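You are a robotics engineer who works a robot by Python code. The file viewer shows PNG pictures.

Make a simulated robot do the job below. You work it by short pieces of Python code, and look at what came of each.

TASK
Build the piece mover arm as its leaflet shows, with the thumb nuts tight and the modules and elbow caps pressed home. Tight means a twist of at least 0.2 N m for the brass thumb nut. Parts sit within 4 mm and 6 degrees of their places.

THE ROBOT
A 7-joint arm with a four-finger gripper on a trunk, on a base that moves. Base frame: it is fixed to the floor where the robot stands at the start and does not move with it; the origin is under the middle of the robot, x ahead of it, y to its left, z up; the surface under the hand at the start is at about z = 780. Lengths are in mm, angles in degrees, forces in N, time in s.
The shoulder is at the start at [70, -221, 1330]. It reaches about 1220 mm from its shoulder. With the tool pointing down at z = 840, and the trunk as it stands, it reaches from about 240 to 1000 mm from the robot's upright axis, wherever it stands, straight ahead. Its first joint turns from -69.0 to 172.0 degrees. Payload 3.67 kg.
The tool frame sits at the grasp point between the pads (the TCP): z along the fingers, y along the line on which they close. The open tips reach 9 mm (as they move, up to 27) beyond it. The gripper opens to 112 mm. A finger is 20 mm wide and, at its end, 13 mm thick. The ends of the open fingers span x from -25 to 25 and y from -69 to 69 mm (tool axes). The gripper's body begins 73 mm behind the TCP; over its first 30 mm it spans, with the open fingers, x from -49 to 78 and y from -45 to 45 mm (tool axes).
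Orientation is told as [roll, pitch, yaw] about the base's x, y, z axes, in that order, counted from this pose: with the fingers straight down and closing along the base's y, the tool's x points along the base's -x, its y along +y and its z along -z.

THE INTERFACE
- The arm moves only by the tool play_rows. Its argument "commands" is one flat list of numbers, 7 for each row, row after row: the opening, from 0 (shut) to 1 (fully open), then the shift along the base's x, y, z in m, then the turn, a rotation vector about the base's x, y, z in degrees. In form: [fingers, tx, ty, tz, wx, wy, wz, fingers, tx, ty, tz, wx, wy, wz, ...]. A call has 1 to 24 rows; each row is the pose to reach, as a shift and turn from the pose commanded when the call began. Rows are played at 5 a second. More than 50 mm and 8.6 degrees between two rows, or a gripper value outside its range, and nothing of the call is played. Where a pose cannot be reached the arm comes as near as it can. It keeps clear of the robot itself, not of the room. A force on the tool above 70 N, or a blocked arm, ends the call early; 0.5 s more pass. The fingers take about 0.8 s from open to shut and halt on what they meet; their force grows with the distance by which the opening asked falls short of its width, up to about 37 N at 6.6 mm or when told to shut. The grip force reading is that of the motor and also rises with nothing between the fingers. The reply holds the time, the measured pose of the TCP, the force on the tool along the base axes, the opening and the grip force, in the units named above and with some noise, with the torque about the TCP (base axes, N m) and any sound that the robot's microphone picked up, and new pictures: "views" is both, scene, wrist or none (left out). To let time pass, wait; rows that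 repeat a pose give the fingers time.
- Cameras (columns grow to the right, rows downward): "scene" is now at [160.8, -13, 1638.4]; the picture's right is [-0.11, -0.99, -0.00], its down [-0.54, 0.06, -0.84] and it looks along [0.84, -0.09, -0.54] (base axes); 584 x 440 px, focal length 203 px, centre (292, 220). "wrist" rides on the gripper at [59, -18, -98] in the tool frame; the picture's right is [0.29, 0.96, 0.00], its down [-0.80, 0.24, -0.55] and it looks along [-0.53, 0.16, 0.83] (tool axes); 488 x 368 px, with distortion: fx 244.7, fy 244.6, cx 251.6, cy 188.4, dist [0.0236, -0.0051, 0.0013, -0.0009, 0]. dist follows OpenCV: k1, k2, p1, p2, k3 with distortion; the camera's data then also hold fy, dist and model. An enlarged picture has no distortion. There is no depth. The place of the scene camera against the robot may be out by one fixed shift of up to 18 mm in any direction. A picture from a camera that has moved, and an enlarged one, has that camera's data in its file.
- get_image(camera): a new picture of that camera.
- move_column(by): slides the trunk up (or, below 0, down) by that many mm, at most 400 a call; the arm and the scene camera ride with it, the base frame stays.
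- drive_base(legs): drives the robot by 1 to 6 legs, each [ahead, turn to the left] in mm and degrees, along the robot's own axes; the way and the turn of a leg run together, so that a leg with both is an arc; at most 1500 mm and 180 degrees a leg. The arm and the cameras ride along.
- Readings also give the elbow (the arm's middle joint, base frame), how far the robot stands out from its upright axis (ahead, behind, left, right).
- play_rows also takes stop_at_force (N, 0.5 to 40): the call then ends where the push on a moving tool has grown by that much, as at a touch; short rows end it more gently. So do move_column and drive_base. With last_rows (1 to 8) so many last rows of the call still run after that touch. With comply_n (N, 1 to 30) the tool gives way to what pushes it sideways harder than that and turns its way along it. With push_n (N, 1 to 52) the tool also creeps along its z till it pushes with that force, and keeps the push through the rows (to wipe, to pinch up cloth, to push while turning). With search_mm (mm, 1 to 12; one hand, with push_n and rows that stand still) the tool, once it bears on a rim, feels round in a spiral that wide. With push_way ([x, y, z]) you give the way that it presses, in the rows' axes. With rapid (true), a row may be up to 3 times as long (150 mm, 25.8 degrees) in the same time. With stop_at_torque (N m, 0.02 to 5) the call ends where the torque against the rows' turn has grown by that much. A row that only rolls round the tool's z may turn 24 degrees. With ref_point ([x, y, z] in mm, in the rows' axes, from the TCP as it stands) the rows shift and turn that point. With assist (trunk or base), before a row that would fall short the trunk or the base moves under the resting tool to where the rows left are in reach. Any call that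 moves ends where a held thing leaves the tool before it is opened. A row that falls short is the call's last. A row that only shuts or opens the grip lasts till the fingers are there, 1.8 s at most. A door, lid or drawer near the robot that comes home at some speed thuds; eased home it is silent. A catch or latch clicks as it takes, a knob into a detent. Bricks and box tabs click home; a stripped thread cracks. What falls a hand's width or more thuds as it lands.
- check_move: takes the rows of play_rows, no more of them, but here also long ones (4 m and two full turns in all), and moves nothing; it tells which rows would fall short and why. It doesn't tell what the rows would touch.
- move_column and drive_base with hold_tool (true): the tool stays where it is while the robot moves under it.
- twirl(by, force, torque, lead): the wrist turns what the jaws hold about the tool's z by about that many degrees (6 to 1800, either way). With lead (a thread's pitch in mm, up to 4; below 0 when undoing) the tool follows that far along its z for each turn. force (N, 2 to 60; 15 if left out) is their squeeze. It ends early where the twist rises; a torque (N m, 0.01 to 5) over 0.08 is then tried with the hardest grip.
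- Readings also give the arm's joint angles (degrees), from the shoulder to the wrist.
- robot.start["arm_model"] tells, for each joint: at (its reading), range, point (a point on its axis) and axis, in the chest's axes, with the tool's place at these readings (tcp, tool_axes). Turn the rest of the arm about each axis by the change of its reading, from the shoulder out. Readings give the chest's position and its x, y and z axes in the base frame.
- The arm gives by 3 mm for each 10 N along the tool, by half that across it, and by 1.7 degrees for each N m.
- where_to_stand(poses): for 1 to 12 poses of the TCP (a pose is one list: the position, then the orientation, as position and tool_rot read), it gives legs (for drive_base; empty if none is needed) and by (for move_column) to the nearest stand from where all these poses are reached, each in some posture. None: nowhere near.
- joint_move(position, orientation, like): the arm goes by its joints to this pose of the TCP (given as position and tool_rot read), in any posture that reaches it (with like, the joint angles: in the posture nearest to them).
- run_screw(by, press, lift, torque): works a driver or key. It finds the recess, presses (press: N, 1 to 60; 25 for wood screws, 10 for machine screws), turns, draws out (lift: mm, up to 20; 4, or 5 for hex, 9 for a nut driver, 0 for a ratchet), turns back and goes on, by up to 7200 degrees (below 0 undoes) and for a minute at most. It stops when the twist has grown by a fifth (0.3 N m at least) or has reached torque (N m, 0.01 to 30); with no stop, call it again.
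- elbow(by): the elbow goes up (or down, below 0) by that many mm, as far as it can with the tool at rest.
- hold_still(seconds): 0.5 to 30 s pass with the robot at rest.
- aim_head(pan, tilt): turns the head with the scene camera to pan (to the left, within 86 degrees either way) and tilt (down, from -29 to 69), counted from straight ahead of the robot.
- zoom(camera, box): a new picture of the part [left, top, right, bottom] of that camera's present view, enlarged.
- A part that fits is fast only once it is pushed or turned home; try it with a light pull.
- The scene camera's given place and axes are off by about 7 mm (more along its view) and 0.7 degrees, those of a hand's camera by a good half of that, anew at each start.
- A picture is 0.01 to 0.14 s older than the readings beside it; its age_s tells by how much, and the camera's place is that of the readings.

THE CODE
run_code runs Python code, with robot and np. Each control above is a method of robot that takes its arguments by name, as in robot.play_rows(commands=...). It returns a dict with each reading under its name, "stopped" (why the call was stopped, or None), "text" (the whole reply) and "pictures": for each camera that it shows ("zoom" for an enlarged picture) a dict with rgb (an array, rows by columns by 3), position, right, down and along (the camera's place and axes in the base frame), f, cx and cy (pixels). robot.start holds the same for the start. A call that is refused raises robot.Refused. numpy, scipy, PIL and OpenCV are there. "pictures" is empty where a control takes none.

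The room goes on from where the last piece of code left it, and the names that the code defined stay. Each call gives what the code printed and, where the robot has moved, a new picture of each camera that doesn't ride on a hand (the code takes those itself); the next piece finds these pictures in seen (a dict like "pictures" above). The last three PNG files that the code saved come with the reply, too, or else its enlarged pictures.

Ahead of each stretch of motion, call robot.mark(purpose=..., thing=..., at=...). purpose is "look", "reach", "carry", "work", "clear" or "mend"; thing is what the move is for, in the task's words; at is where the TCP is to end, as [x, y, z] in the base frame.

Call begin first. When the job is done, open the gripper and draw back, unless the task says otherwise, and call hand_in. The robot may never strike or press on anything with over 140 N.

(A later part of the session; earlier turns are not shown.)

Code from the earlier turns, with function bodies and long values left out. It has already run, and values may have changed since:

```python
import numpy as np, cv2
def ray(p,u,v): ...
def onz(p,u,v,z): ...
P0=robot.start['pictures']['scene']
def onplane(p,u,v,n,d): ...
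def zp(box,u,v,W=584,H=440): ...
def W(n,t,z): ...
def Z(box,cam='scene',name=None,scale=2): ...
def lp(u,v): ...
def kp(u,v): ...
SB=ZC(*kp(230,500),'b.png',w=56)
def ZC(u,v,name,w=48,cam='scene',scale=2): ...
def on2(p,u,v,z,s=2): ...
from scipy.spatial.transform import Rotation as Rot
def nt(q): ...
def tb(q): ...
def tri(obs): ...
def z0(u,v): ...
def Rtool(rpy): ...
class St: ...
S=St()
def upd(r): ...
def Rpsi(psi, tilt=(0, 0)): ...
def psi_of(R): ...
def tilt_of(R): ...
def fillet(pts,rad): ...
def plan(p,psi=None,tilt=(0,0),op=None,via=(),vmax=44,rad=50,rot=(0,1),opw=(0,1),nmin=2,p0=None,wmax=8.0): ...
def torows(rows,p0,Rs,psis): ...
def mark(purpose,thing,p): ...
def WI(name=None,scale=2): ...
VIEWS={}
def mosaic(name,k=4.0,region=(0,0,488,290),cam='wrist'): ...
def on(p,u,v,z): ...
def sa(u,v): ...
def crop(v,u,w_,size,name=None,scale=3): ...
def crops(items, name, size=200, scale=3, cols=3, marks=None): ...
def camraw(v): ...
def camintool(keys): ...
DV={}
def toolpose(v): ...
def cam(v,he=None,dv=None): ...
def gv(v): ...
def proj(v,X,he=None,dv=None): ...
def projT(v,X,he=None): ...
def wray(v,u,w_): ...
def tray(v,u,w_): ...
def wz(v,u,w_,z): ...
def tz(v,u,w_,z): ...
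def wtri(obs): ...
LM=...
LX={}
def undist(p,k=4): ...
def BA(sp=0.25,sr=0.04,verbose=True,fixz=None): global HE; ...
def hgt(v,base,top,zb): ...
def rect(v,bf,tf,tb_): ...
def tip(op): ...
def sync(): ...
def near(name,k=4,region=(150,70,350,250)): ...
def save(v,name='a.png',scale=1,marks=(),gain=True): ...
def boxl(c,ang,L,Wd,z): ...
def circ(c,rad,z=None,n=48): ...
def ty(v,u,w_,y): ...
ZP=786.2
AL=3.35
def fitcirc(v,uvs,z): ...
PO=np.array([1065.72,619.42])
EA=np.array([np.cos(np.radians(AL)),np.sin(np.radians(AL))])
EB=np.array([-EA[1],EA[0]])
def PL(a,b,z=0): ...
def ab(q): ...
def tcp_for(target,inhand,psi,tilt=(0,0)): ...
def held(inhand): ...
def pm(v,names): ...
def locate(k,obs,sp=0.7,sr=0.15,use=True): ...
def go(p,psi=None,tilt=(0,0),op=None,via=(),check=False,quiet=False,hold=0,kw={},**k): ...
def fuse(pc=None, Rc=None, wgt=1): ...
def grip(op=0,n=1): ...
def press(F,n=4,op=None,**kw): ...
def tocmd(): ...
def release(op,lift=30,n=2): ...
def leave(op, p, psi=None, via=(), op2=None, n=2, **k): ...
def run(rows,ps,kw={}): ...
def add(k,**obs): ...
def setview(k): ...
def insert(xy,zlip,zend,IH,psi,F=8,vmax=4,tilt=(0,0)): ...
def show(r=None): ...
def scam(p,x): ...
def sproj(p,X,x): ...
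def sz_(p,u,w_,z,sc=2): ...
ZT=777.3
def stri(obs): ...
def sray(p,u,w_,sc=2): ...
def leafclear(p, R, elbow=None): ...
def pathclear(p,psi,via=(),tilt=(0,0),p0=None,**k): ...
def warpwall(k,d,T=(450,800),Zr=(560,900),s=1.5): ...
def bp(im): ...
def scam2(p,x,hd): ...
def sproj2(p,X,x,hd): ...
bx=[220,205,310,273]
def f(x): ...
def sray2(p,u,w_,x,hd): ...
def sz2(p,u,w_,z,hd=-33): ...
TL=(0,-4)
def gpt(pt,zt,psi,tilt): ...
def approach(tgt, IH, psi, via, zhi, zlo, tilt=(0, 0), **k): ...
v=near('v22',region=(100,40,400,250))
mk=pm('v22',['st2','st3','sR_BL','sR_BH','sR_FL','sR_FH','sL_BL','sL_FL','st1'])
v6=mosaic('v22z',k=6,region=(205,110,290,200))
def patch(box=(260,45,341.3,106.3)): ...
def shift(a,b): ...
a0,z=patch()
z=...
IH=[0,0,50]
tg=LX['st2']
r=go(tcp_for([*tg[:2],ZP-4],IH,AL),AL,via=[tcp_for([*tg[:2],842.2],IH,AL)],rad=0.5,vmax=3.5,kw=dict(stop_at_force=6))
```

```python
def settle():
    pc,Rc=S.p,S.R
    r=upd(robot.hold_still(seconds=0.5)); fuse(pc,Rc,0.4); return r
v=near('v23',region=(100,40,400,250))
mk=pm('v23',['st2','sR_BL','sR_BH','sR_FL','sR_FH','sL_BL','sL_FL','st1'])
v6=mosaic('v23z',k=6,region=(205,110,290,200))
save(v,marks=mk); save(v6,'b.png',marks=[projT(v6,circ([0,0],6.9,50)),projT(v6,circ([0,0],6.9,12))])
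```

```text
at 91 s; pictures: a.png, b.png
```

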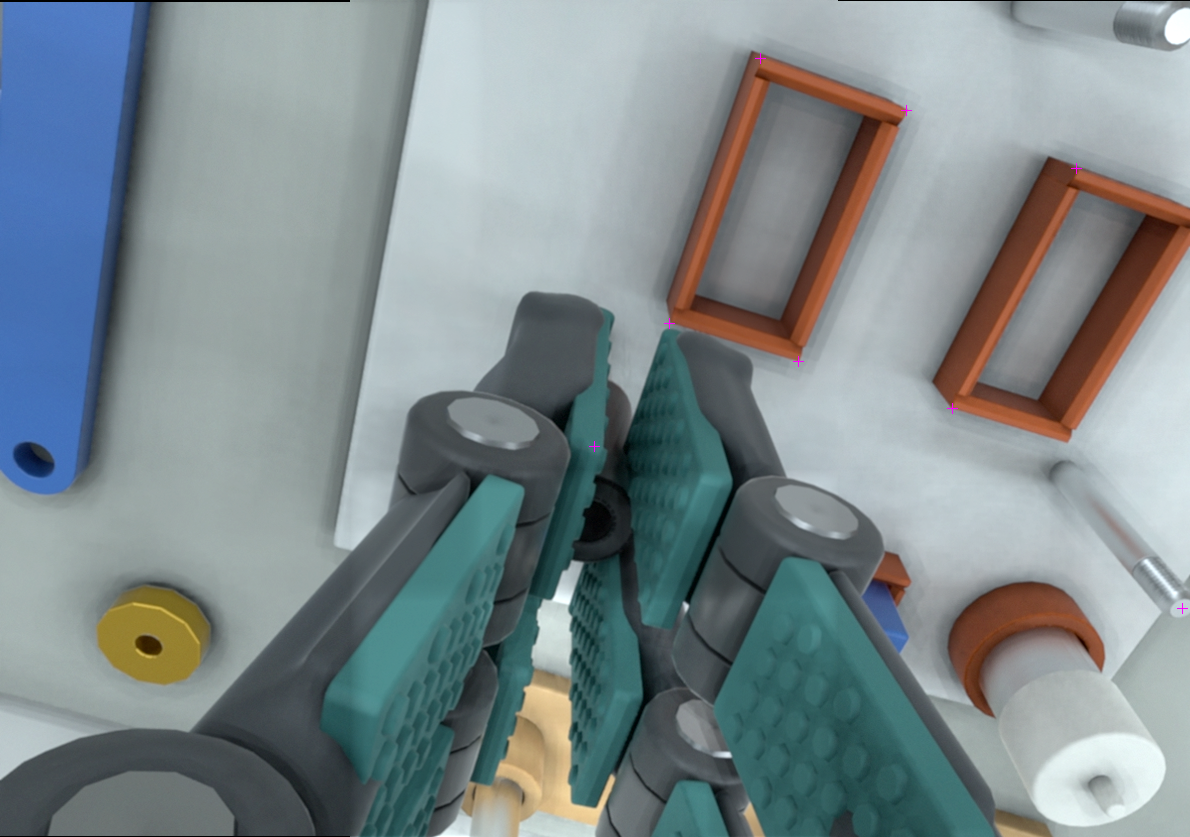

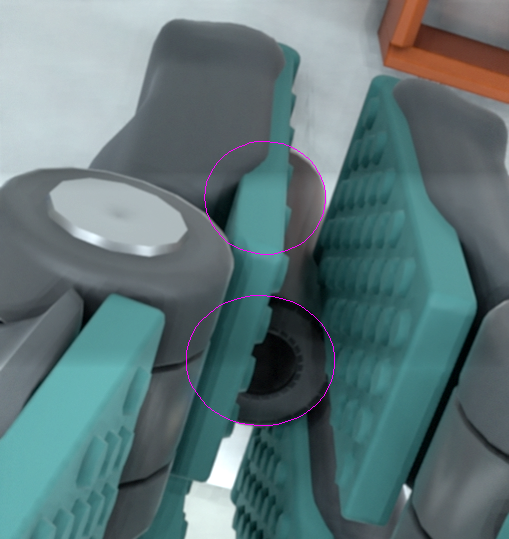

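```python
locate('v23',[('st3',1177,26),('sR_FL',759,59),('sR_FH',906,112),('sR_BL',671,322),('sR_BH',801,361),('sL_FL',1076,169),('sL_BL',953,407),('plBR',335,546)])
print(held(IH),tg)
z0_=held(IH)[2]
r=go(tcp_for([*tg[:2],ZP-4],IH,AL),AL,via=[tcp_for([*tg[:2],z0_+0.5],IH,AL)],rad=0.5,vmax=4,kw=dict(stop_at_force=7)); print(held(IH))
```

```text
dv [-0.09 -0.15  0.83 -0.05  0.   -0.05] res [[1.4, 0.1], [1.5, 0.1], [-0.1, -1.2], [-0.8, 0.6], [-1.8, 0.1], [-0.5, -0.5], [-1.1, 0.8], [0.5, 0.5]] p [1102.5   566.35  878.28] psi 3.44 tilt [0.16 0.03]
[1102.48  566.49  828.28] [1102.62  567.44  840.97]
t 92.3 p [1102.39  566.62  877.21] psi 3.44 tilt [0.21 0.14] open 7.5 grip 36.8 F [-1.82 -0.28 -0.3 ] T [ 0.02  0.07 -0.01] stop stopped in row 3: the force on the tool changed by as much as was asked; th
   j [106, 33, 36, 87, -69, -47, 34] elbow [ 794.  374. 1411.] 
   meas-cmd [-0.24 -0.82 45.01]
[1102.27  566.81  827.21]
at 92 s; pictures: scene
```

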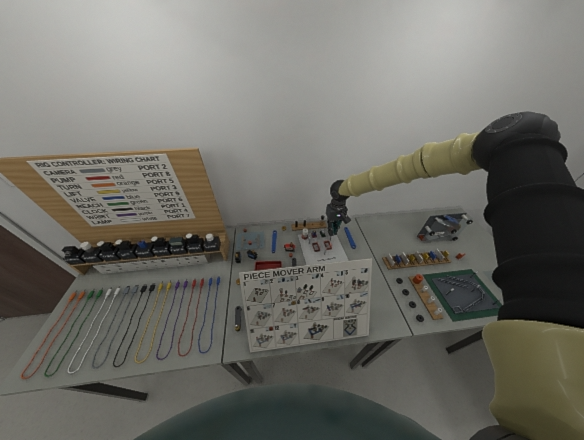

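```python
r=press(8,n=3,search_mm=2); print(held(IH))
```

```text
t 115.2 p [1102.64  567.86  836.05] psi 1.95 tilt [0.12 0.12] open 7.5 grip 37.3 F [-2.4  -0.28  5.1 ] T [-0.05  0.06 -0.03] stop 
   j [104, 30, 32, 85, -66, -42, 34] elbow [ 812.  397. 1404.] {'mean force': [-0.84, 0.25, 5.71], 'the tool went since the first touch': [-0.2, 1.0, 0.0]}
[1102.53  567.97  786.05]
at 115 s; pictures: scene
```

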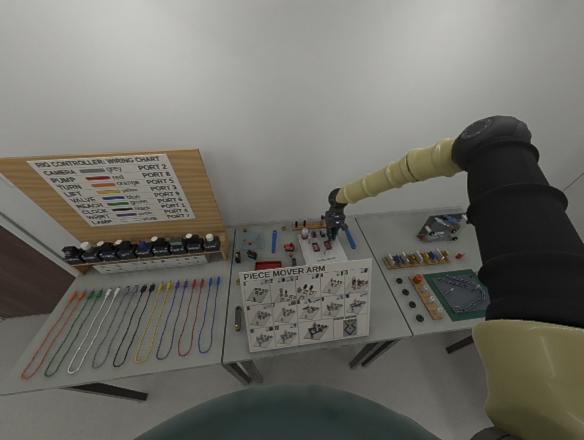

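```python
def leave(op,p,psi,via=(),tilt=(0,0),op2=None,n=2,slow=8,**k):
    # let go and flow straight on to the next place, slowing over the last mm
    tocmd(); q=S.rest; ps=psi_of(S.R); ps+=360*round((S.psi-ps)/360); tl=tilt_of(S.R)
    pre=[]
    if np.linalg.norm(q-S.p)>2.5: pre.append((S.cop,q,ps,tl))
    pre+=[(op,q,ps,tl)]*n
    S.cop=op; p=np.array(p,float)
    rows,psi0,t0,_=plan(p+[0,0,slow],psi,tilt,op2,via,p0=q,**k)
    o,q,pz,tl=rows[-1]
    if slow:
        for s in (0.5,0.85,1,1): rows.append((o,q-np.array([0,0,slow*s]),pz,tl))
    r=run(pre+rows,ps)
    if not r['stopped']: S.p=p+0.6*(S.pm-p); S.R=Rot.from_matrix([Rpsi(psi,tilt),S.Rm]).mean(weights=[.4,.6]).as_matrix()
    return r
sp=LX['sp2']; g=gpt([sp[0],sp[1],814],20,AL,TL)
mark('reach','second spacer',g)
leave(24,g,AL,via=[[*S.p[:2],895],[g[0]-3,g[1],895]],tilt=TL,rad=28,rot=(0.25,0.7),vmax=38,op2=26)
v=near('v24',region=(100,40,400,250)); save(v,marks=pm('v24',['sp1','sp2','plBL','nutM'])+[projT(v,circ([0,0],6.9,12))])
```

```text
t 118.8 p [1218.25  678.36  833.53] psi 4.36 tilt [-0.01 -4.33] open 25.4 grip 0.0 F [-0.22 -0.02  0.3 ] T [-0.    0.04  0.  ] stop 
   j [97, 17, 38, 67, -61, -46, 30] elbow [ 865.  506. 1356.] 
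   meas-cmd [ 0.45 -0.8  -0.42]
at 119 s; pictures: scene, a.png
```

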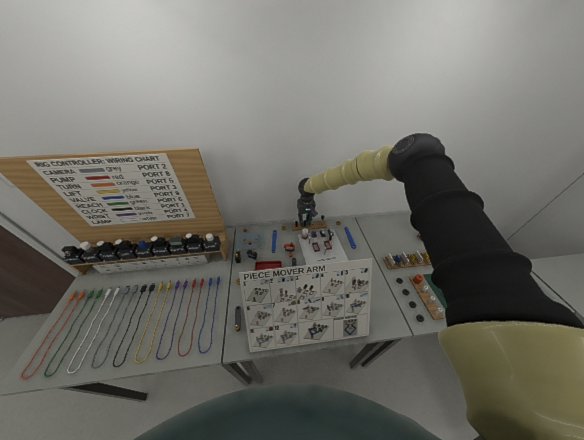

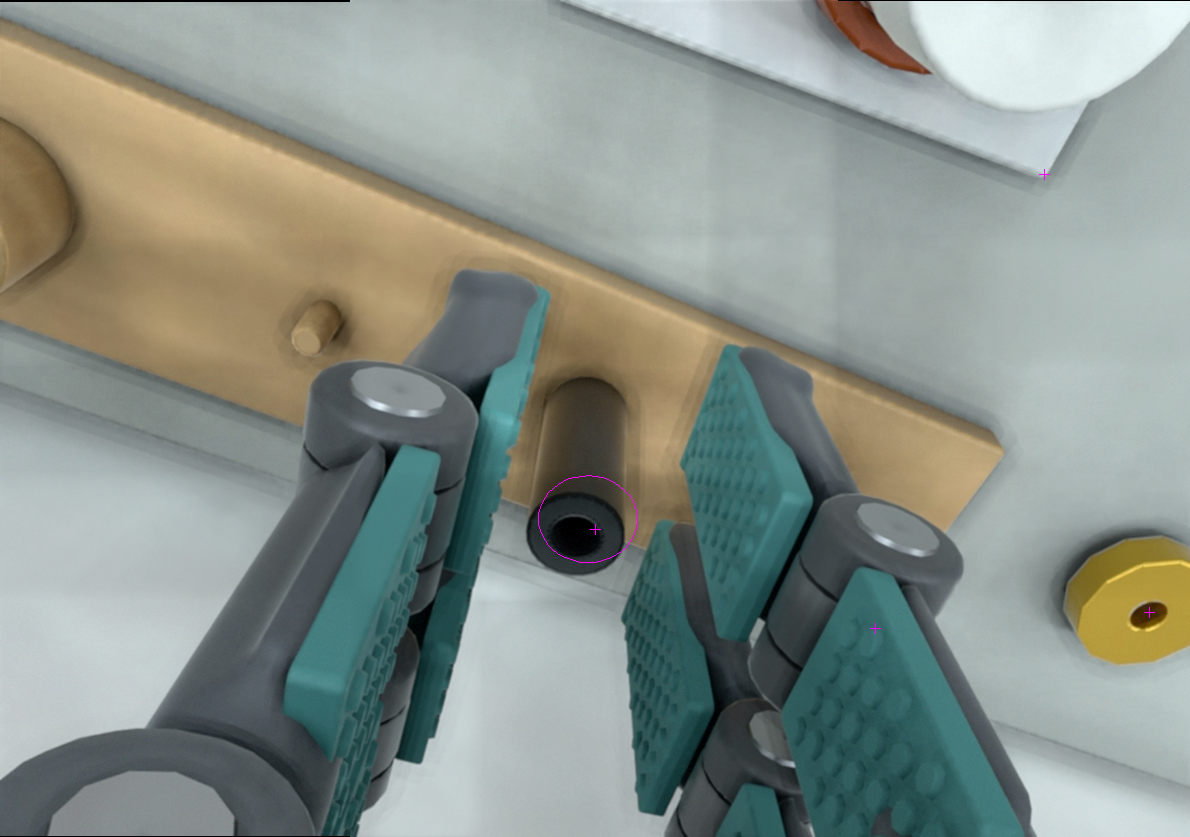

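```python
def gripat(dtool,op=0,dpsi=0):
    # close the last small error (tool axes), then shut
    ps=psi_of(S.R); ps+=360*round((S.psi-ps)/360); tl=tilt_of(S.R); q=S.p+S.R@np.array(dtool,float)
    r=upd(robot.play_rows(commands=torows([(S.cop,q,ps+dpsi,tl),(S.cop,q,ps+dpsi,tl),(op,q,ps+dpsi,tl)],S.p,S.R,ps))); S.cop=op; S.psi=ps+dpsi; fuse(q,Rpsi(ps+dpsi,tl),0.4); show(); return r
d=tz('v24',576,534,11.6); print(d)
gripat([d[0]+0.56,d[1],0],dpsi=-1)
mark('carry','second spacer',[*LX['st3'][:2],836])
IH=[0,0,49.5]
approach(LX['st3'],IH,AL,[S.p+[0,0,75],[1026,619,910]],853,845,rad=30,rot=(0.25,0.8))
settle()
v=near('v25',region=(100,40,400,250)); save(v,marks=pm('v25',['st2','st3','st1','sR_BL','sR_BH','sR_FL','sR_FH','sL_BL','sL_FL','sL_FH','P'])+[projT(v,circ([0,0],6.9,49.5)),projT(v,circ([0,0],6.9,12))])
```

```text
[-2.35 -1.06 11.6 ]
t 120.0 p [1219.46  677.72  833.85] psi 3.09 tilt [-0.   -4.23] open 9.5 grip 37.1 F [0.43 0.26 0.3 ] T [ 0.01 -0.05 -0.02] stop 
   j [96, 18, 39, 66, -62, -46, 31] elbow [ 866.  505. 1350.] {'mean force': [0.37, 0.19, 0.19]}
t 122.8 p [1021.98  617.48  893.65] psi 3.40 tilt [-0.   -0.05] open 8.9 grip 36.7 F [-0.91  0.15 -0.5 ] T [ 0.02 -0.02 -0.01] stop 
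   j [114, 29, 28, 102, -72, -39, 46] elbow [ 792.  403. 1479.] 
   meas-cmd [ 0.07 -0.1  -0.85]
at 123 s; pictures: scene, a.png
```

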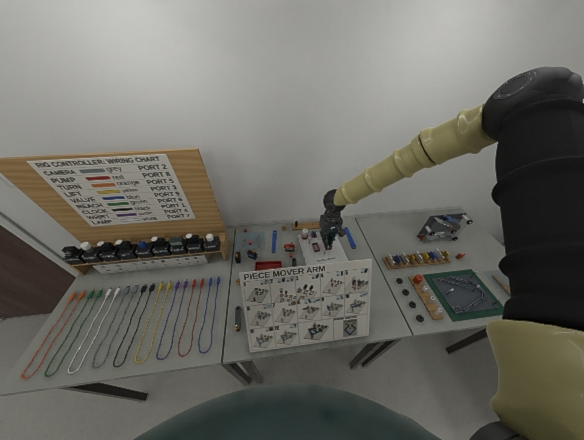

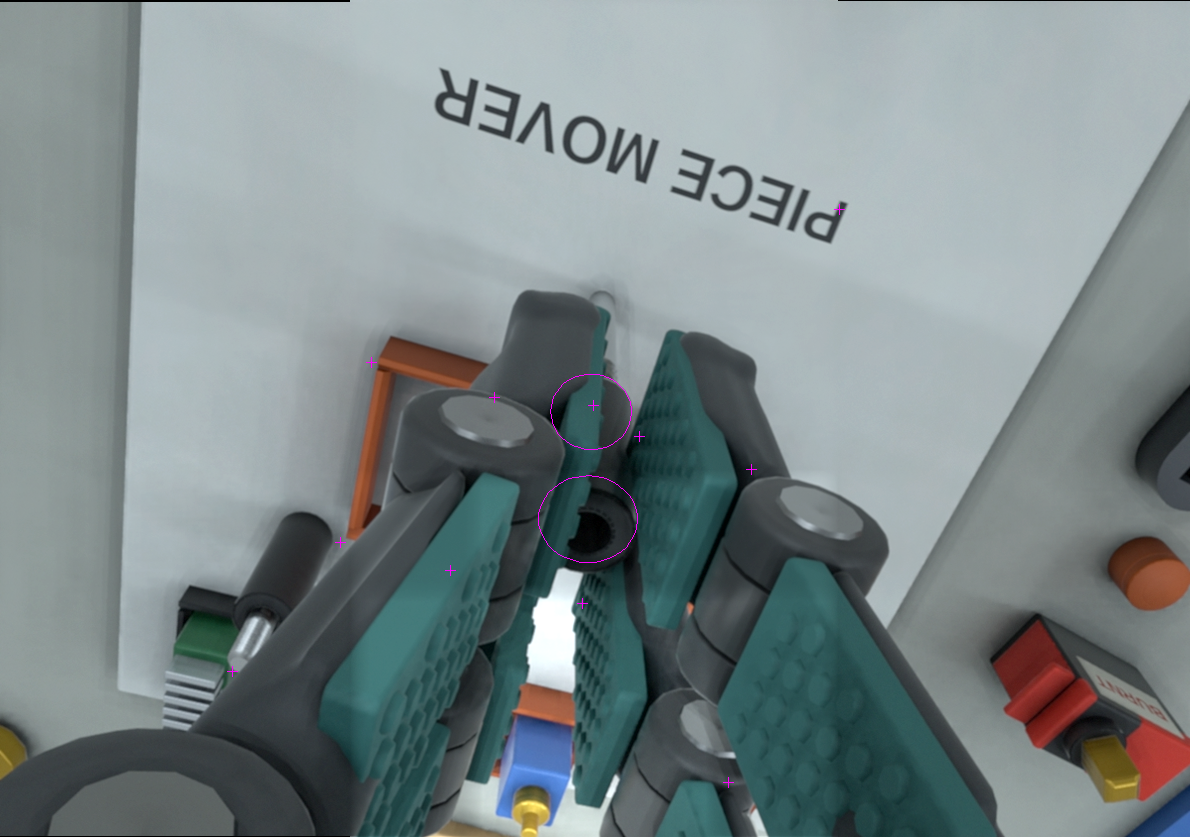

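```python
v6=mosaic('v25z',k=6,region=(205,110,290,200))
crops([('v22z',280,200),('v22z',280,370),('v25z',280,200),('v25z',280,370)],'a.png',size=160,scale=3,cols=4,marks=[[projT(v6,circ([0,0],6.9,49.5)),projT(v6,circ([0,0],6.9,12))]]*4)
```

```text
at 123 s; pictures: a.png
```

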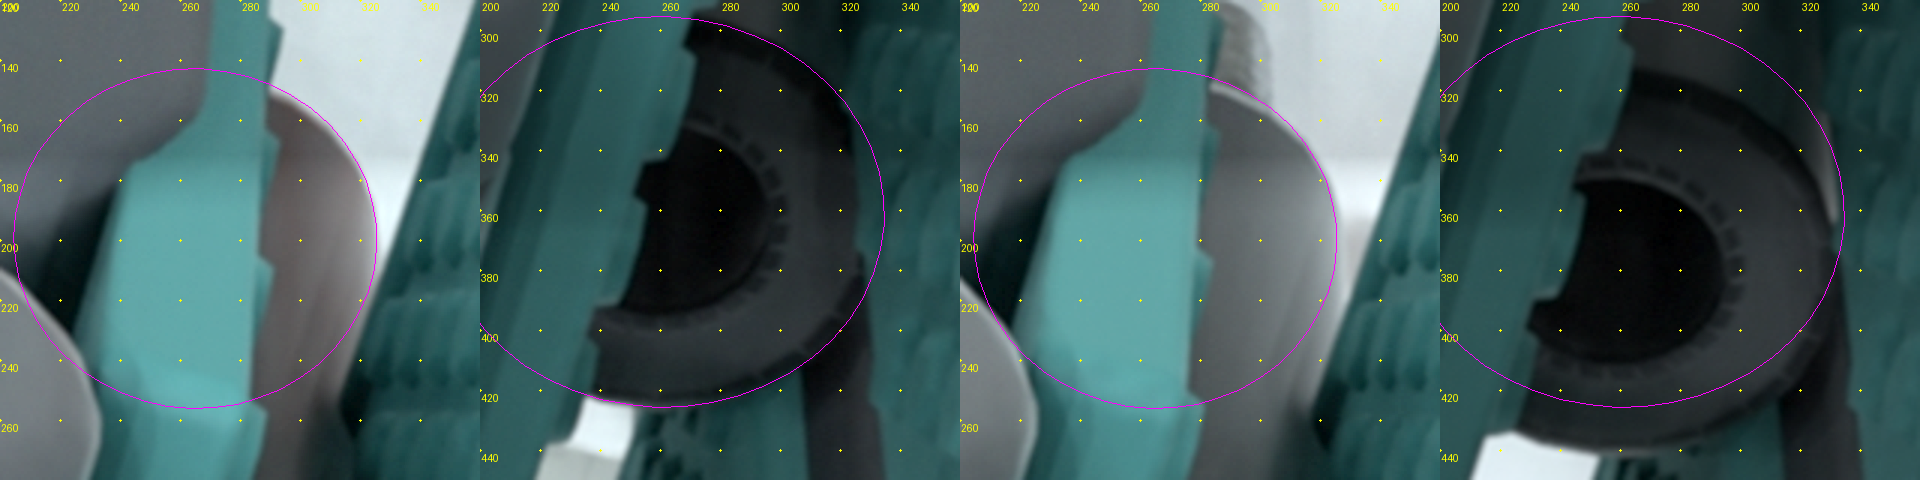

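```python
LX['sRb_FL']=np.r_[LX['sR_FL'][:2],ZP]
add('v25',P=(847,203),sR_FL=(379,360),sR_BL=(347,540),plBR=(118,690),capM=(1152,581),sRb_FL=(391,337),Rr=(440,68))
add('v1',sRb_FL=(773,427),Rr=(801,178))
BA(0.6,0.12,verbose=False); est=S.p.copy(); setview('v25'); IH=[0.3,0,49.3]; tg=LX['st3']; print(DV['v25'],est,S.p,tilt_of(S.R),held(IH),tg)
T2=(0,-2.1)
go(tcp_for([*tg[:2],843],IH,AL,T2),AL,tilt=T2,hold=2)
r=go(tcp_for([*tg[:2],ZP-3],IH,AL,T2),AL,tilt=T2,vmax=4,kw=dict(stop_at_force=8)); print(held(IH))
```

```text
HE [ 5.68  0.41 -9.13  0.1  -0.08 -0.01] sd [0.39 0.3  0.59 0.1  0.11 0.07] fing [24.19  5.33 -0.28] {'v2': (56.2, 25.7), 'v1': (79.6, 21.0), 'v0': (112.1, 9.0)} rms 0.47
v25 [ 0.6  -0.93  1.02  0.06 -0.05  0.04] {'capM': [4.7, 0.3]}
[ 0.6  -0.93  1.02  0.06 -0.05  0.04] [1022.02  617.55  894.03] [1022.3   616.2   894.44] [ 0.07 -0.16] [1022.14  616.24  845.14] [1021.81  617.73  840.25]
t 124.4 p [1020.23  618.3   892.26] psi 3.37 tilt [-0.04 -2.01] open 8.9 grip 37.3 F [ 0.24  0.96 -0.2 ] T [0.04 0.03 0.01] stop 
   j [115, 28, 26, 103, -74, -37, 49] elbow [ 793.  408. 1487.] {'mean force': [-0.15, -0.36, -0.35]}
   meas-cmd [-0.23  1.83 -0.06]
t 128.0 p [1020.36  618.03  833.08] psi 3.36 tilt [-0.05 -2.02] open 8.9 grip 36.7 F [-1.01 -0.26  4.7 ] T [ 0.    0.04 -0.02] stop 
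   j [109, 26, 25, 100, -76, -33, 51] elbow [ 818.  424. 1446.] 
   meas-cmd [0.19 0.92 2.01]
[1021.8   617.96  783.8 ]
at 128 s; pictures: scene
```

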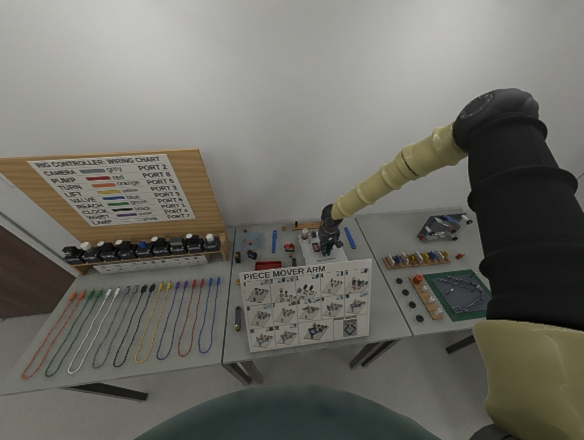

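```python
S.p=S.pm.copy()
sp=LX['sp1']+[0.8,-2.6,0]; g=gpt([sp[0],sp[1],814],20,AL,TL)
mark('reach','third spacer',g)
leave(24,g,AL,via=[[*S.p[:2],900],[g[0]-3,g[1],900]],tilt=TL,rad=30,rot=(0.25,0.7),vmax=42,op2=28)
v=near('v26',region=(100,40,400,250)); save(v,marks=pm('v26',['sp1','plBL','nutM'])+[projT(v,circ([0,0],6.9,12))])
```

```text
t 131.3 p [1218.69  721.98  833.14] psi 3.33 tilt [ 0.19 -3.83] open 27.9 grip 0.0 F [-0.36  0.6   0.4 ] T [ 0.01 -0.    0.  ] stop 
   j [96, 14, 39, 65, -60, -47, 33] elbow [ 871.  532. 1349.] 
   meas-cmd [-0.64  0.42 -0.82]
at 131 s; pictures: scene, a.png
```

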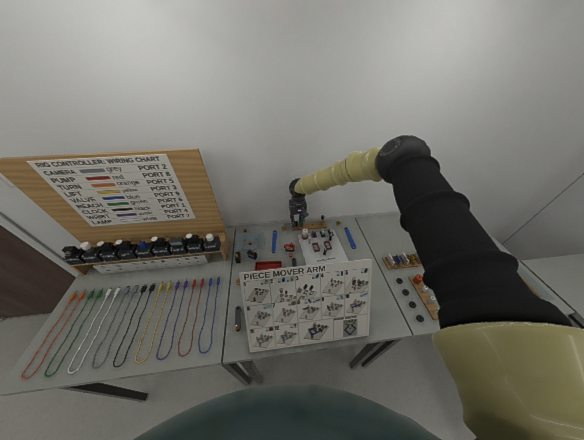

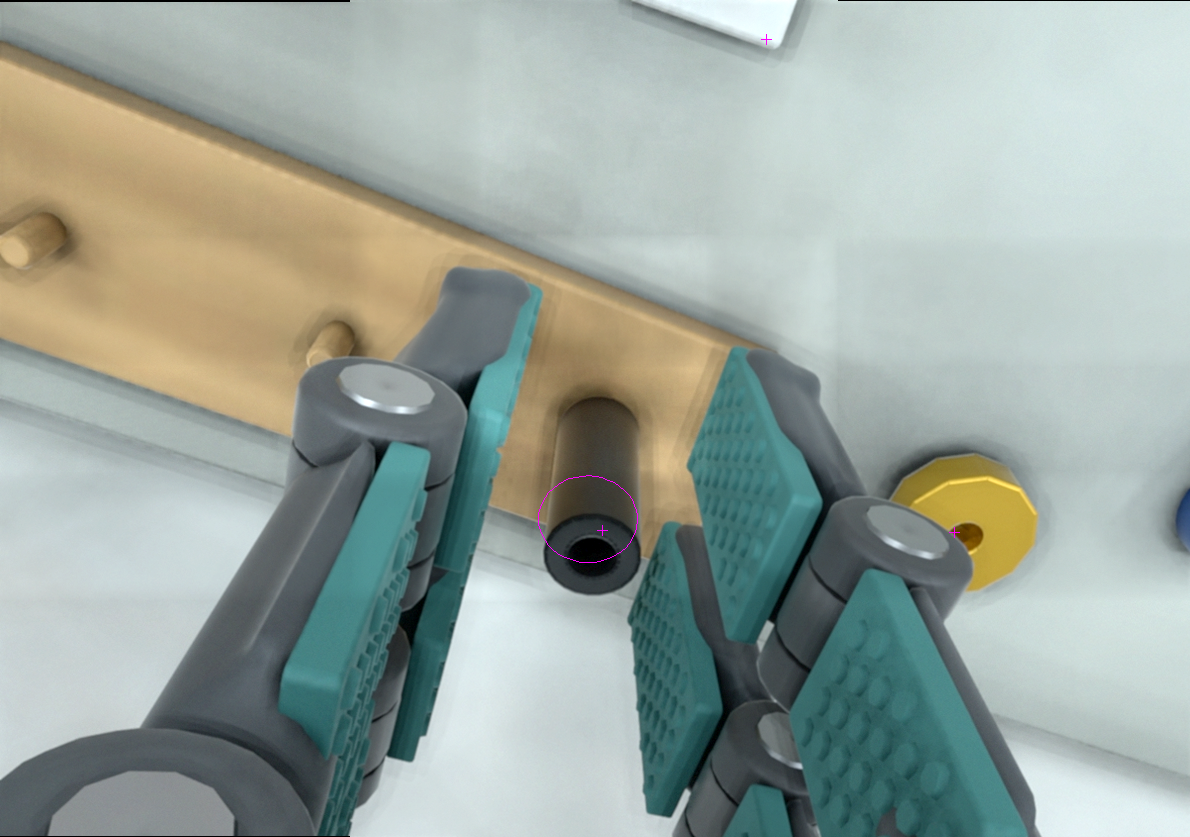

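```python
d=tz('v26',592,554,11.3); print(d)
gripat([d[0]+0.56,d[1],0])
mark('carry','third spacer',[*LX['st1'][:2],836])
IH=[0,0,49]
approach(LX['st1'],IH,AL,[S.p+[0,0,80],[1100,678,912]],853,845,rad=25,rot=(0.25,0.8))
settle()
v=near('v27',region=(100,40,400,250)); save(v,marks=pm('v27',['st2','st3','st1','sR_BL','sR_BH','sR_FL','sR_FH','sL_BL','sL_FL','sL_FH','skLb','plBL','nutM']))
v6=mosaic('v27z',k=6,region=(205,110,290,200))
crops([('v27z',280,200),('v27z',280,370)],'b.png',size=160,scale=3,cols=4,marks=[[projT(v6,circ([0,0],6.9,49.5)),projT(v6,circ([0,0],6.9,12))]]*4)
```

```text
[-4.66  1.95 11.3 ]
t 132.4 p [1222.54  724.09  833.99] psi 3.34 tilt [ 0.14 -3.85] open 7.9 grip 36.5 F [ 0.15 -0.26  0.6 ] T [0.02 0.   0.01] stop 
   j [96, 14, 39, 65, -60, -47, 32] elbow [ 872.  535. 1347.] {'mean force': [0.12, 0.22, 0.01]}
t 134.9 p [1096.31  676.63  893.61] psi 3.35 tilt [-0.32 -0.12] open 7.6 grip 36.3 F [-0.86 -0.52 -0.4 ] T [-0.03  0.01  0.03] stop 
   j [109, 23, 34, 90, -65, -44, 42] elbow [ 831.  457. 1451.] 
   meas-cmd [ 0.17 -0.34 -0.39]
at 135 s; pictures: scene, a.png, b.png
```

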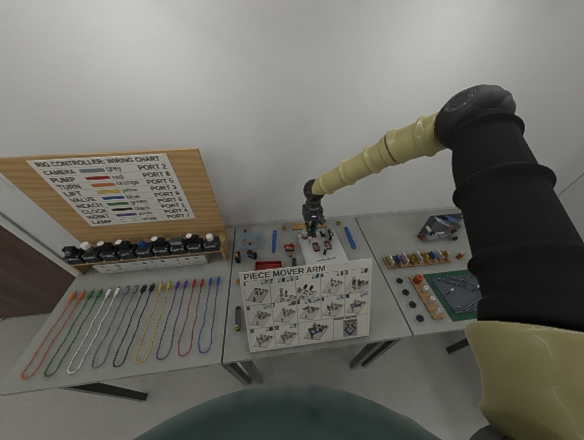

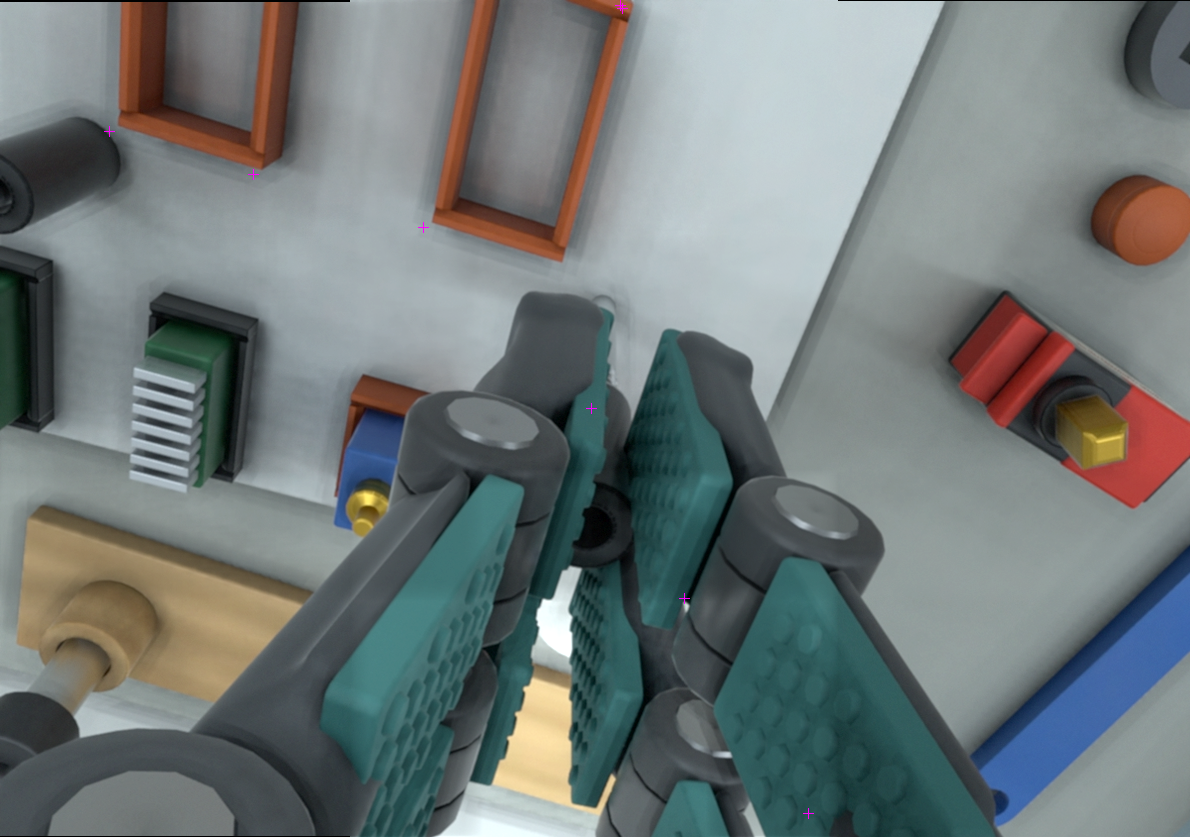

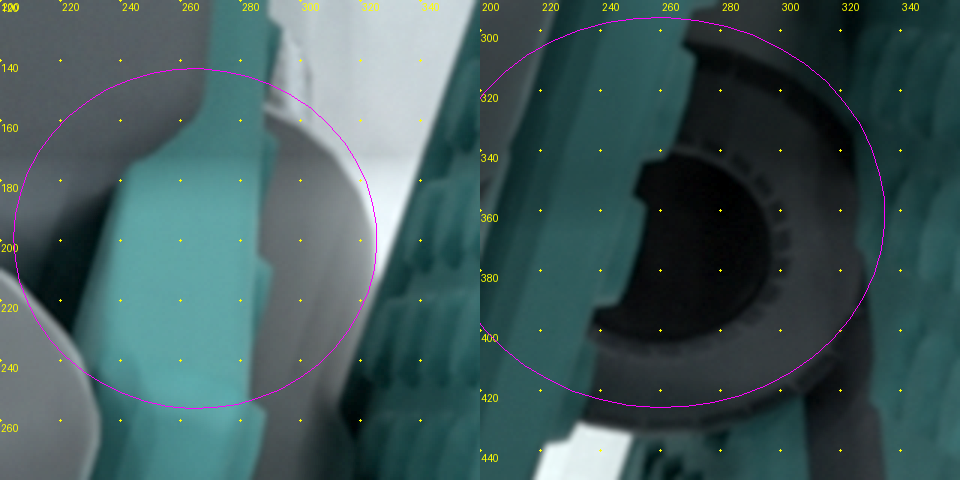

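```python
add('v27',sR_BL=(119,125),sR_BH=(263,168),sL_BL=(434,221),m1b_FL=(164,293),vsb_FL=(364,376),sL_BH=(562,261))
add('v21',sL_BH=(1047,415)); add('v1',sL_BH=(1056,679))
LM['capM']=[o for o in LM['capM'] if o[0]!='v25']
BA(0.6,0.12,verbose=False); est=S.p.copy(); setview('v27'); IH=[0,0,48.3]; tg=LX['st1']; print(DV['v27'],est,S.p,tilt_of(S.R),held(IH),tg)
def settle_down(tg,IH,psi,zlip,zend,F=8,vmax=4,tilt=(0,0),hold=2):
    # centre just over the mouth, then go straight down with a force stop, in one call
    ps=psi_of(S.R); ps+=360*round((S.psi-ps)/360)
    a=tcp_for([*tg[:2],zlip],IH,psi,tilt); N=int(np.ceil((zlip-zend)/vmax))
    rows=[(S.cop,a,psi,tilt)]*(1+hold)+[(S.cop,a+np.array([0,0,(zend-zlip)*(i+1)/N]),psi,tilt) for i in range(N)]
    r=run(rows,ps,dict(stop_at_force=F)); print('   held at',held(IH)); return r
r=settle_down(tg,IH,AL,843,ZP-3)
```

```text
HE [ 5.68  0.58 -9.36  0.18 -0.03  0.01] sd [0.39 0.3  0.59 0.1  0.11 0.07] fing [24.22  5.33 -0.23] {'v2': (56.2, 25.8), 'v1': (79.6, 21.1), 'v0': (112.1, 9.0)} rms 0.44
[ 1.29 -1.06  0.22 -0.07 -0.03  0.03] [1096.28  676.75  893.77] [1096.66  675.88  893.45] [-0.31 -0.16] [1096.79  675.62  845.15] [1095.98  677.09  840.48]
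t 139.3 p [1095.17  677.45  835.57] psi 3.44 tilt [ 0.29 -0.15] open 7.6 grip 37.1 F [-0.24  1.37  4.3 ] T [ 0.06 -0.01  0.03] stop 
   j [104, 22, 33, 87, -66, -41, 42] elbow [ 845.  470. 1410.] 
   meas-cmd [-0.81  0.36  4.07]
   held at [1095.3   677.69  787.27]
at 139 s; pictures: scene
```

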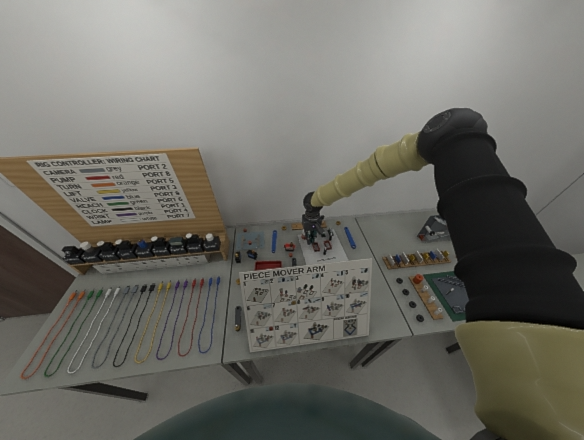

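```python
def refit():
    global PO,EA,EB,AL
    ks={'sL_FH':(-23.25,43.25),'sL_FL':(-23.25,16.75),'sL_BL':(23.25,16.75),'sL_BH':(23.25,43.25),'sR_FH':(-23.25,-16.75),'sR_FL':(-23.25,-43.25),'sR_BL':(23.25,-43.25),'sR_BH':(23.25,-16.75)}
    A=np.array(list(ks.values())); B=np.array([LX[k][:2] for k in ks]); PO=B.mean(0); H=A.T@(B-PO)
    AL=float(np.degrees(np.arctan2(H[0,1]-H[1,0],H[0,0]+H[1,1]))); EA=np.array([np.cos(np.radians(AL)),np.sin(np.radians(AL))]); EB=np.array([-EA[1],EA[0]])
    print(PO,AL,np.abs(np.array([ab(b) for b in B])-A).max().round(2),{k:ab(LX[k]) for k in ('st1','st2','st3')},LX['skLb'][2],LX['sL_FH'][2])
refit()
tube=sz2(P0,*zp(bx,255,333),ZP,0); print('tube',tube,ab(tube),[ab(sz2(P0,*zp(bx,251,290),z,0)) for z in (830,840)])
print('links',np.linalg.norm((LX['lk1b']-LX['lk1s'])[:2]),np.linalg.norm((wz('v1',292,298,784)-LX['lk2s'])[:2]))
hub=wz('v1',1525,510,789); print('crank L',hub,LX['pinL'],np.linalg.norm((hub-LX['pinL'])[:2]))
def sqang(q):
    q=np.array(q)[:,:2]; e=np.roll(q,-1,0)-q; a=np.arctan2(e[:,1],e[:,0]); return np.degrees(np.angle(np.exp(4j*a).sum())/4)%90,np.linalg.norm(e,axis=1).round(1),q.mean(0)
print('shaft A',sqang([wz('v11',*u,830) for u in [(1302,535),(1351,513),(1365,556),(1317,577)]]))
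print('body A h',hgt('v11',(1238,385),(1279,435),ZT))
q=[wz('v11',*u,813) for u in [(1279,435),(1483,499),(1422,598),(1229,537)]]; print('body A',np.array(q),sqang(q))
print('body B',[sz_(SB,*u,813) for u in [(520,408),(668,467),(632,535),(475,470)]],sqang([sz_(SB,*u,813) for u in [(520,408),(668,467),(632,535),(475,470)]]))
crops([(dict(rgb=SB['rgb']),300,225),(dict(rgb=SB['rgb']),135,262)],'a.png',size=70,scale=8)
```

```text
[1065.34  620.29] 3.5339649875861685 0.27 {'st1': array([34.09, 54.81]), 'st2': array([ 33.69, -54.86]), 'st3': array([-43.83,   0.26])} 786.6171599283482 800.1509685940139
tube [914.99 616.43 786.2 ] [-150.3     5.41] [array([-142.02,    9.63]), array([-151.93,    3.37])]
links 125.73250297727617 124.74829952270207
crank L [1008.16  768.09  789.  ] [938.18 774.4  804.56] 70.25864928963783
shaft A (np.float64(42.26701712204189), array([8. , 8.1, 8. , 8.1]), array([1041.41, 1024.18]))
body A h 811.8607808841991
body A [[1031.53 1034.77  813.  ]
 [1070.28 1033.74  813.  ]
 [1069.31 1014.06  813.  ]
 [1030.4  1015.85  813.  ]] (np.float64(87.39752179422102), array([38.8, 19.7, 38.9, 19. ]), array([1050.38, 1024.6 ]))
body B [array([1076.13,  970.5 ,  813.  ]), array([1055.12,  937.43,  813.  ]), array([1037.78,  945.63,  813.  ]), array([1060.23,  980.37,  813.  ])] (np.float64(59.36481855357408), array([39.2, 19.2, 41.4, 18.7]), array([1057.32,  958.48]))
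at 139 s; pictures: a.png
```

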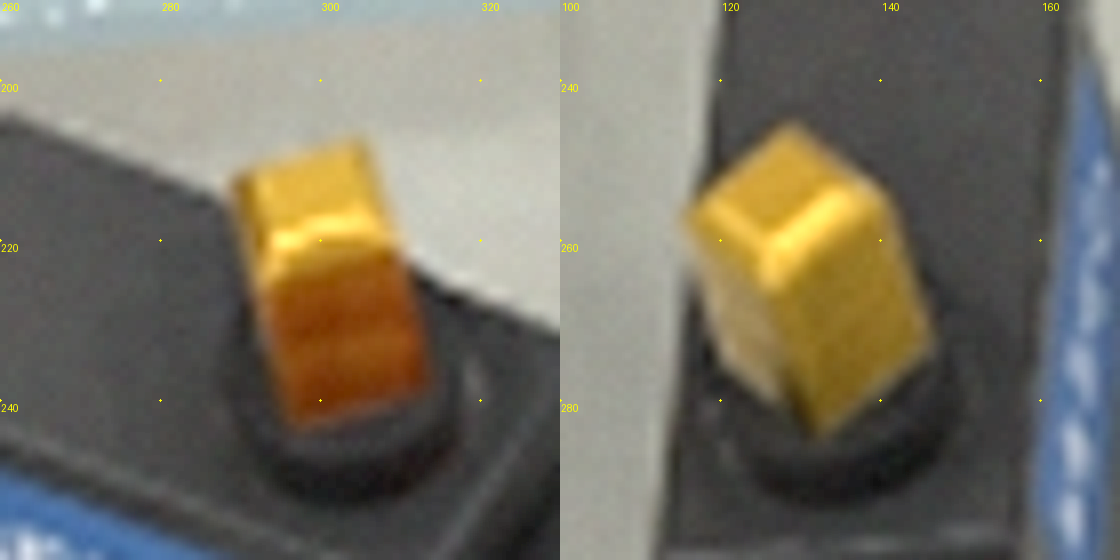

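```python
def wt(v,u,w_,t):
    o,d=wray(v,u,w_); return o+d*(t-o[1])/d[1]
print('shelf',[wt('v11',*u,1077.5) for u in [(1672,205),(1735,217),(1921,287)]])
print('clear plate corner',stri([sray(SB,240,408),wray('v11',1590,470)]),stri([sray(SB,822,29),wray('v11',1617,1035)]))
S.p=S.pm.copy()
mark('reach','servo',[1046,1024.5,821.5])
leave(22,[1046,1022,872],-2,via=[[*S.p[:2],905],[1048,1010,905]],rad=40,op2=36,opw=(0.3,0.8),slow=6)
v=near('v28',region=(100,40,400,250)); save(v,marks=[proj(v,boxl([1050.4,1024.6],-2,40,20,812.3)),proj(v,boxl([1050.4,1024.6],-2,40,20,ZT))])
```

```text
shelf [array([1046.5 , 1077.5 ,  858.47]), array([1047.84, 1077.5 ,  867.5 ]), array([1077.13, 1077.5 ,  859.96])]
clear plate corner (array([1102.12, 1039.12,  789.25]), [0.93, 0.93]) (array([1201.96,  898.94,  790.86]), [0.02, 0.02])
t 142.8 p [1046.71 1022.72  869.65] psi -2.10 tilt [-0.21  0.41] open 35.7 grip 0.1 F [0.51 0.31 0.3 ] T [0.01 0.02 0.04] stop 
   j [104, -6, 41, 81, -60, -46, 68] elbow [ 876.  715. 1418.] 
   meas-cmd [ 0.71  0.72 -2.35]
at 143 s; pictures: scene, a.png
```

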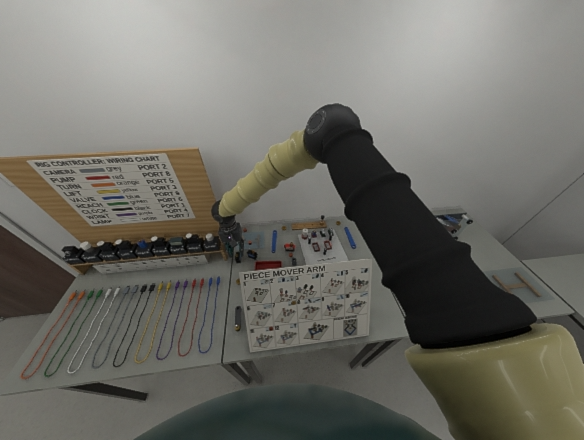

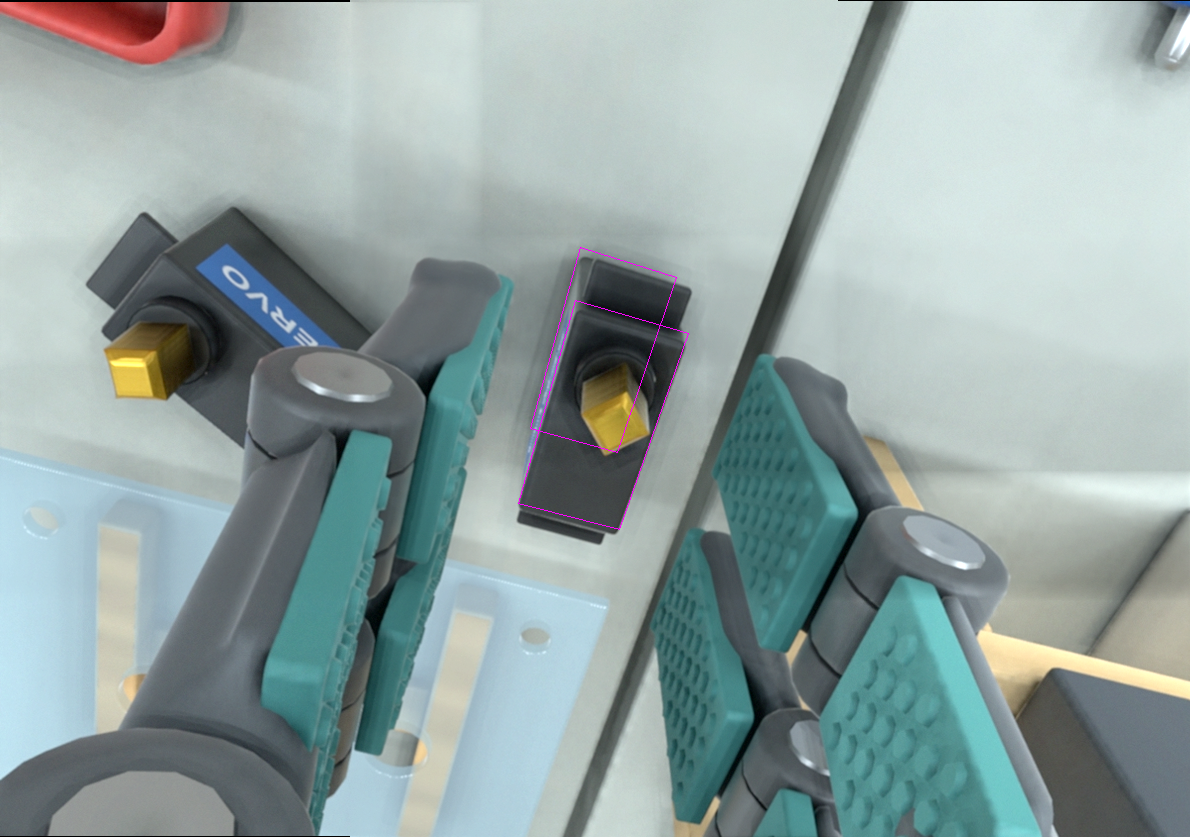

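```python
def quad(q):
    q=np.array(q)[:,:2]; d=q[2]+q[3]-q[0]-q[1]; return q.mean(0),np.degrees(np.arctan2(d[1],d[0])),np.linalg.norm(d)/2,np.linalg.norm(q[1]+q[2]-q[0]-q[3])/2
cA,aA,l_,w_=quad([wz('v28',*u,812.3) for u in [(578,308),(687,339),(619,535),(518,508)]]); print(cA,aA,l_,w_)
print('B shaft',sqang([wz('v28',*u,830) for u in [(105,349),(161,350),(168,399),(115,397)]]),'B edge',[wz('v28',*u,ZT) for u in [(235,208),(372,335)]],[wz('v28',*u,812.3) for u in [(102,332),(163,254)]])
S.p=(toolpose(VIEWS['v28'])[0]+S.p)/2+0
off=toolpose(VIEWS['v28'])[0]-S.p; cA=cA-off[:2]
e=np.array([np.cos(np.radians(aA)),np.sin(np.radians(aA))]); g=cA-4*e
go([*g,821.5],aA,op=33,via=[[*g,850]],vmax=22,hold=1)
grip(0)
v=near('v29'); IH=[-4,0,S.p[2]-ZT]
save(v,marks=[projT(v,boxl(IH,0,40,20,IH[2])),projT(v,boxl(IH,0,40,20,IH[2]-35))])
```

```text
[1051.44 1024.89] -2.176588900603154 40.01054526223152 19.687440530821828
B shaft (np.float64(11.239542871945654), array([8.6, 8. , 8.3, 7.8]), array([1053.45,  950.99])) B edge [array([1039.77,  948.74,  777.3 ]), array([1058.08,  977.66,  777.3 ])] [array([1055.9 ,  938.21,  812.3 ]), array([1039.87,  948.14,  812.3 ])]
t 144.0 p [1047.24 1024.83  821.2 ] psi -2.18 tilt [ 0.01 -0.  ] open 33.8 grip 0.1 F [-0.93 -0.21  0.4 ] T [-0.01 -0.03  0.02] stop 
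   j [100, -7, 39, 78, -62, -43, 68] elbow [ 880.  725. 1384.] 
   meas-cmd [-0.59 -0.77 -0.99]
t 145.0 p [1047.13 1024.87  821.08] psi -2.17 tilt [ 0.02 -0.02] open 20.1 grip 36.5 F [ 0.31 -0.51 -0.2 ] T [ 0.02  0.02 -0.02] stop 
   j [100, -7, 39, 78, -62, -43, 68] elbow [ 880.  726. 1380.] {'mean force': [-0.09, 0.15, -0.01]}
   meas-est [-0.4   0.18 -0.48]
at 145 s; pictures: scene, a.png
```

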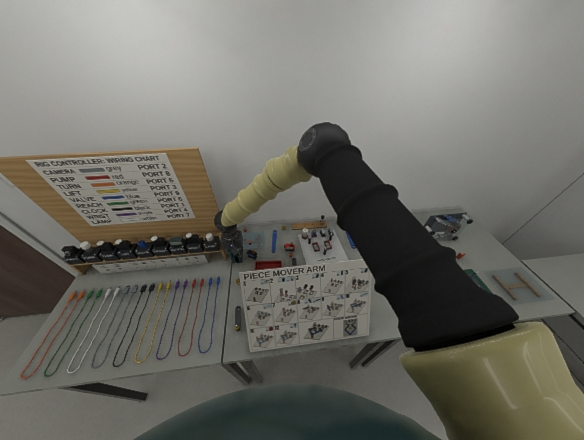

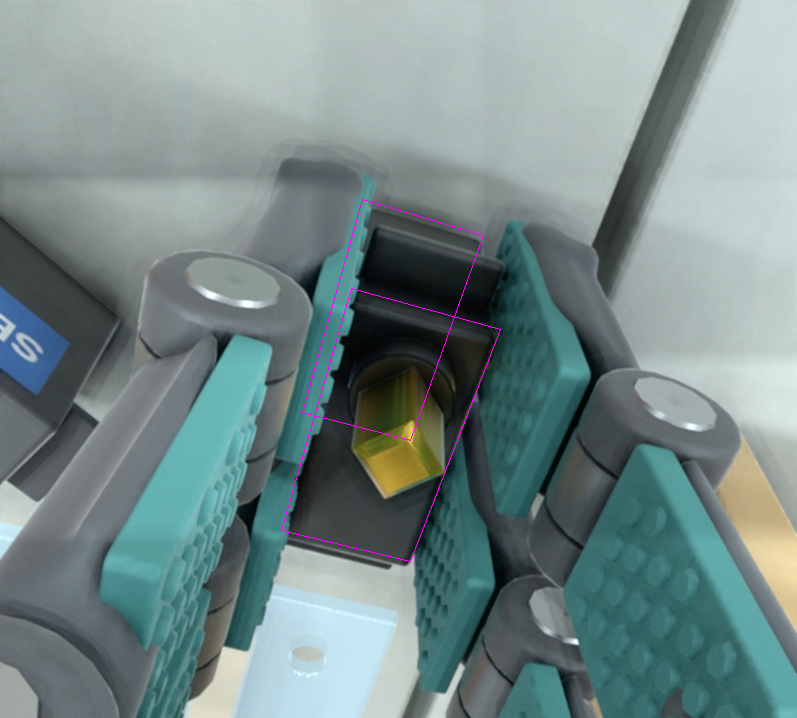

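```python
IH=[-4.5,0,IH[2]]; SR=PL(0,-30); SL=PL(0,30)
mark('carry','servo',tcp_for([*SR[:2],ZP],IH,AL))
t_=tcp_for([*SR[:2],860],IH,AL)
approach(SR,IH,AL,[[1047,1020,905],[t_[0],t_[1],908]],812,803.5,rad=35,rot=(0.2,0.8))
settle()
v=near('v30',region=(100,40,400,250)); save(v,marks=pm('v30',['st2','st3','st1','sL_BL','sL_FL','sL_FH','sL_BH','skLb','plBR','P','Rr','sR_FL','sR_FH'])+[projT(v,boxl(IH,0,40,20,IH[2]))])
```

```text
t 149.0 p [1062.86  590.05  847.37] psi 3.35 tilt [ 0.16 -0.08] open 20.1 grip 36.6 F [-0.05 -0.5  -0.3 ] T [-0.02 -0.01 -0.01] stop 
   j [108, 29, 29, 93, -69, -39, 40] elbow [ 807.  402. 1433.] 
   meas-cmd [ 0.17 -0.02  0.09]
at 150 s; pictures: scene, a.png
```

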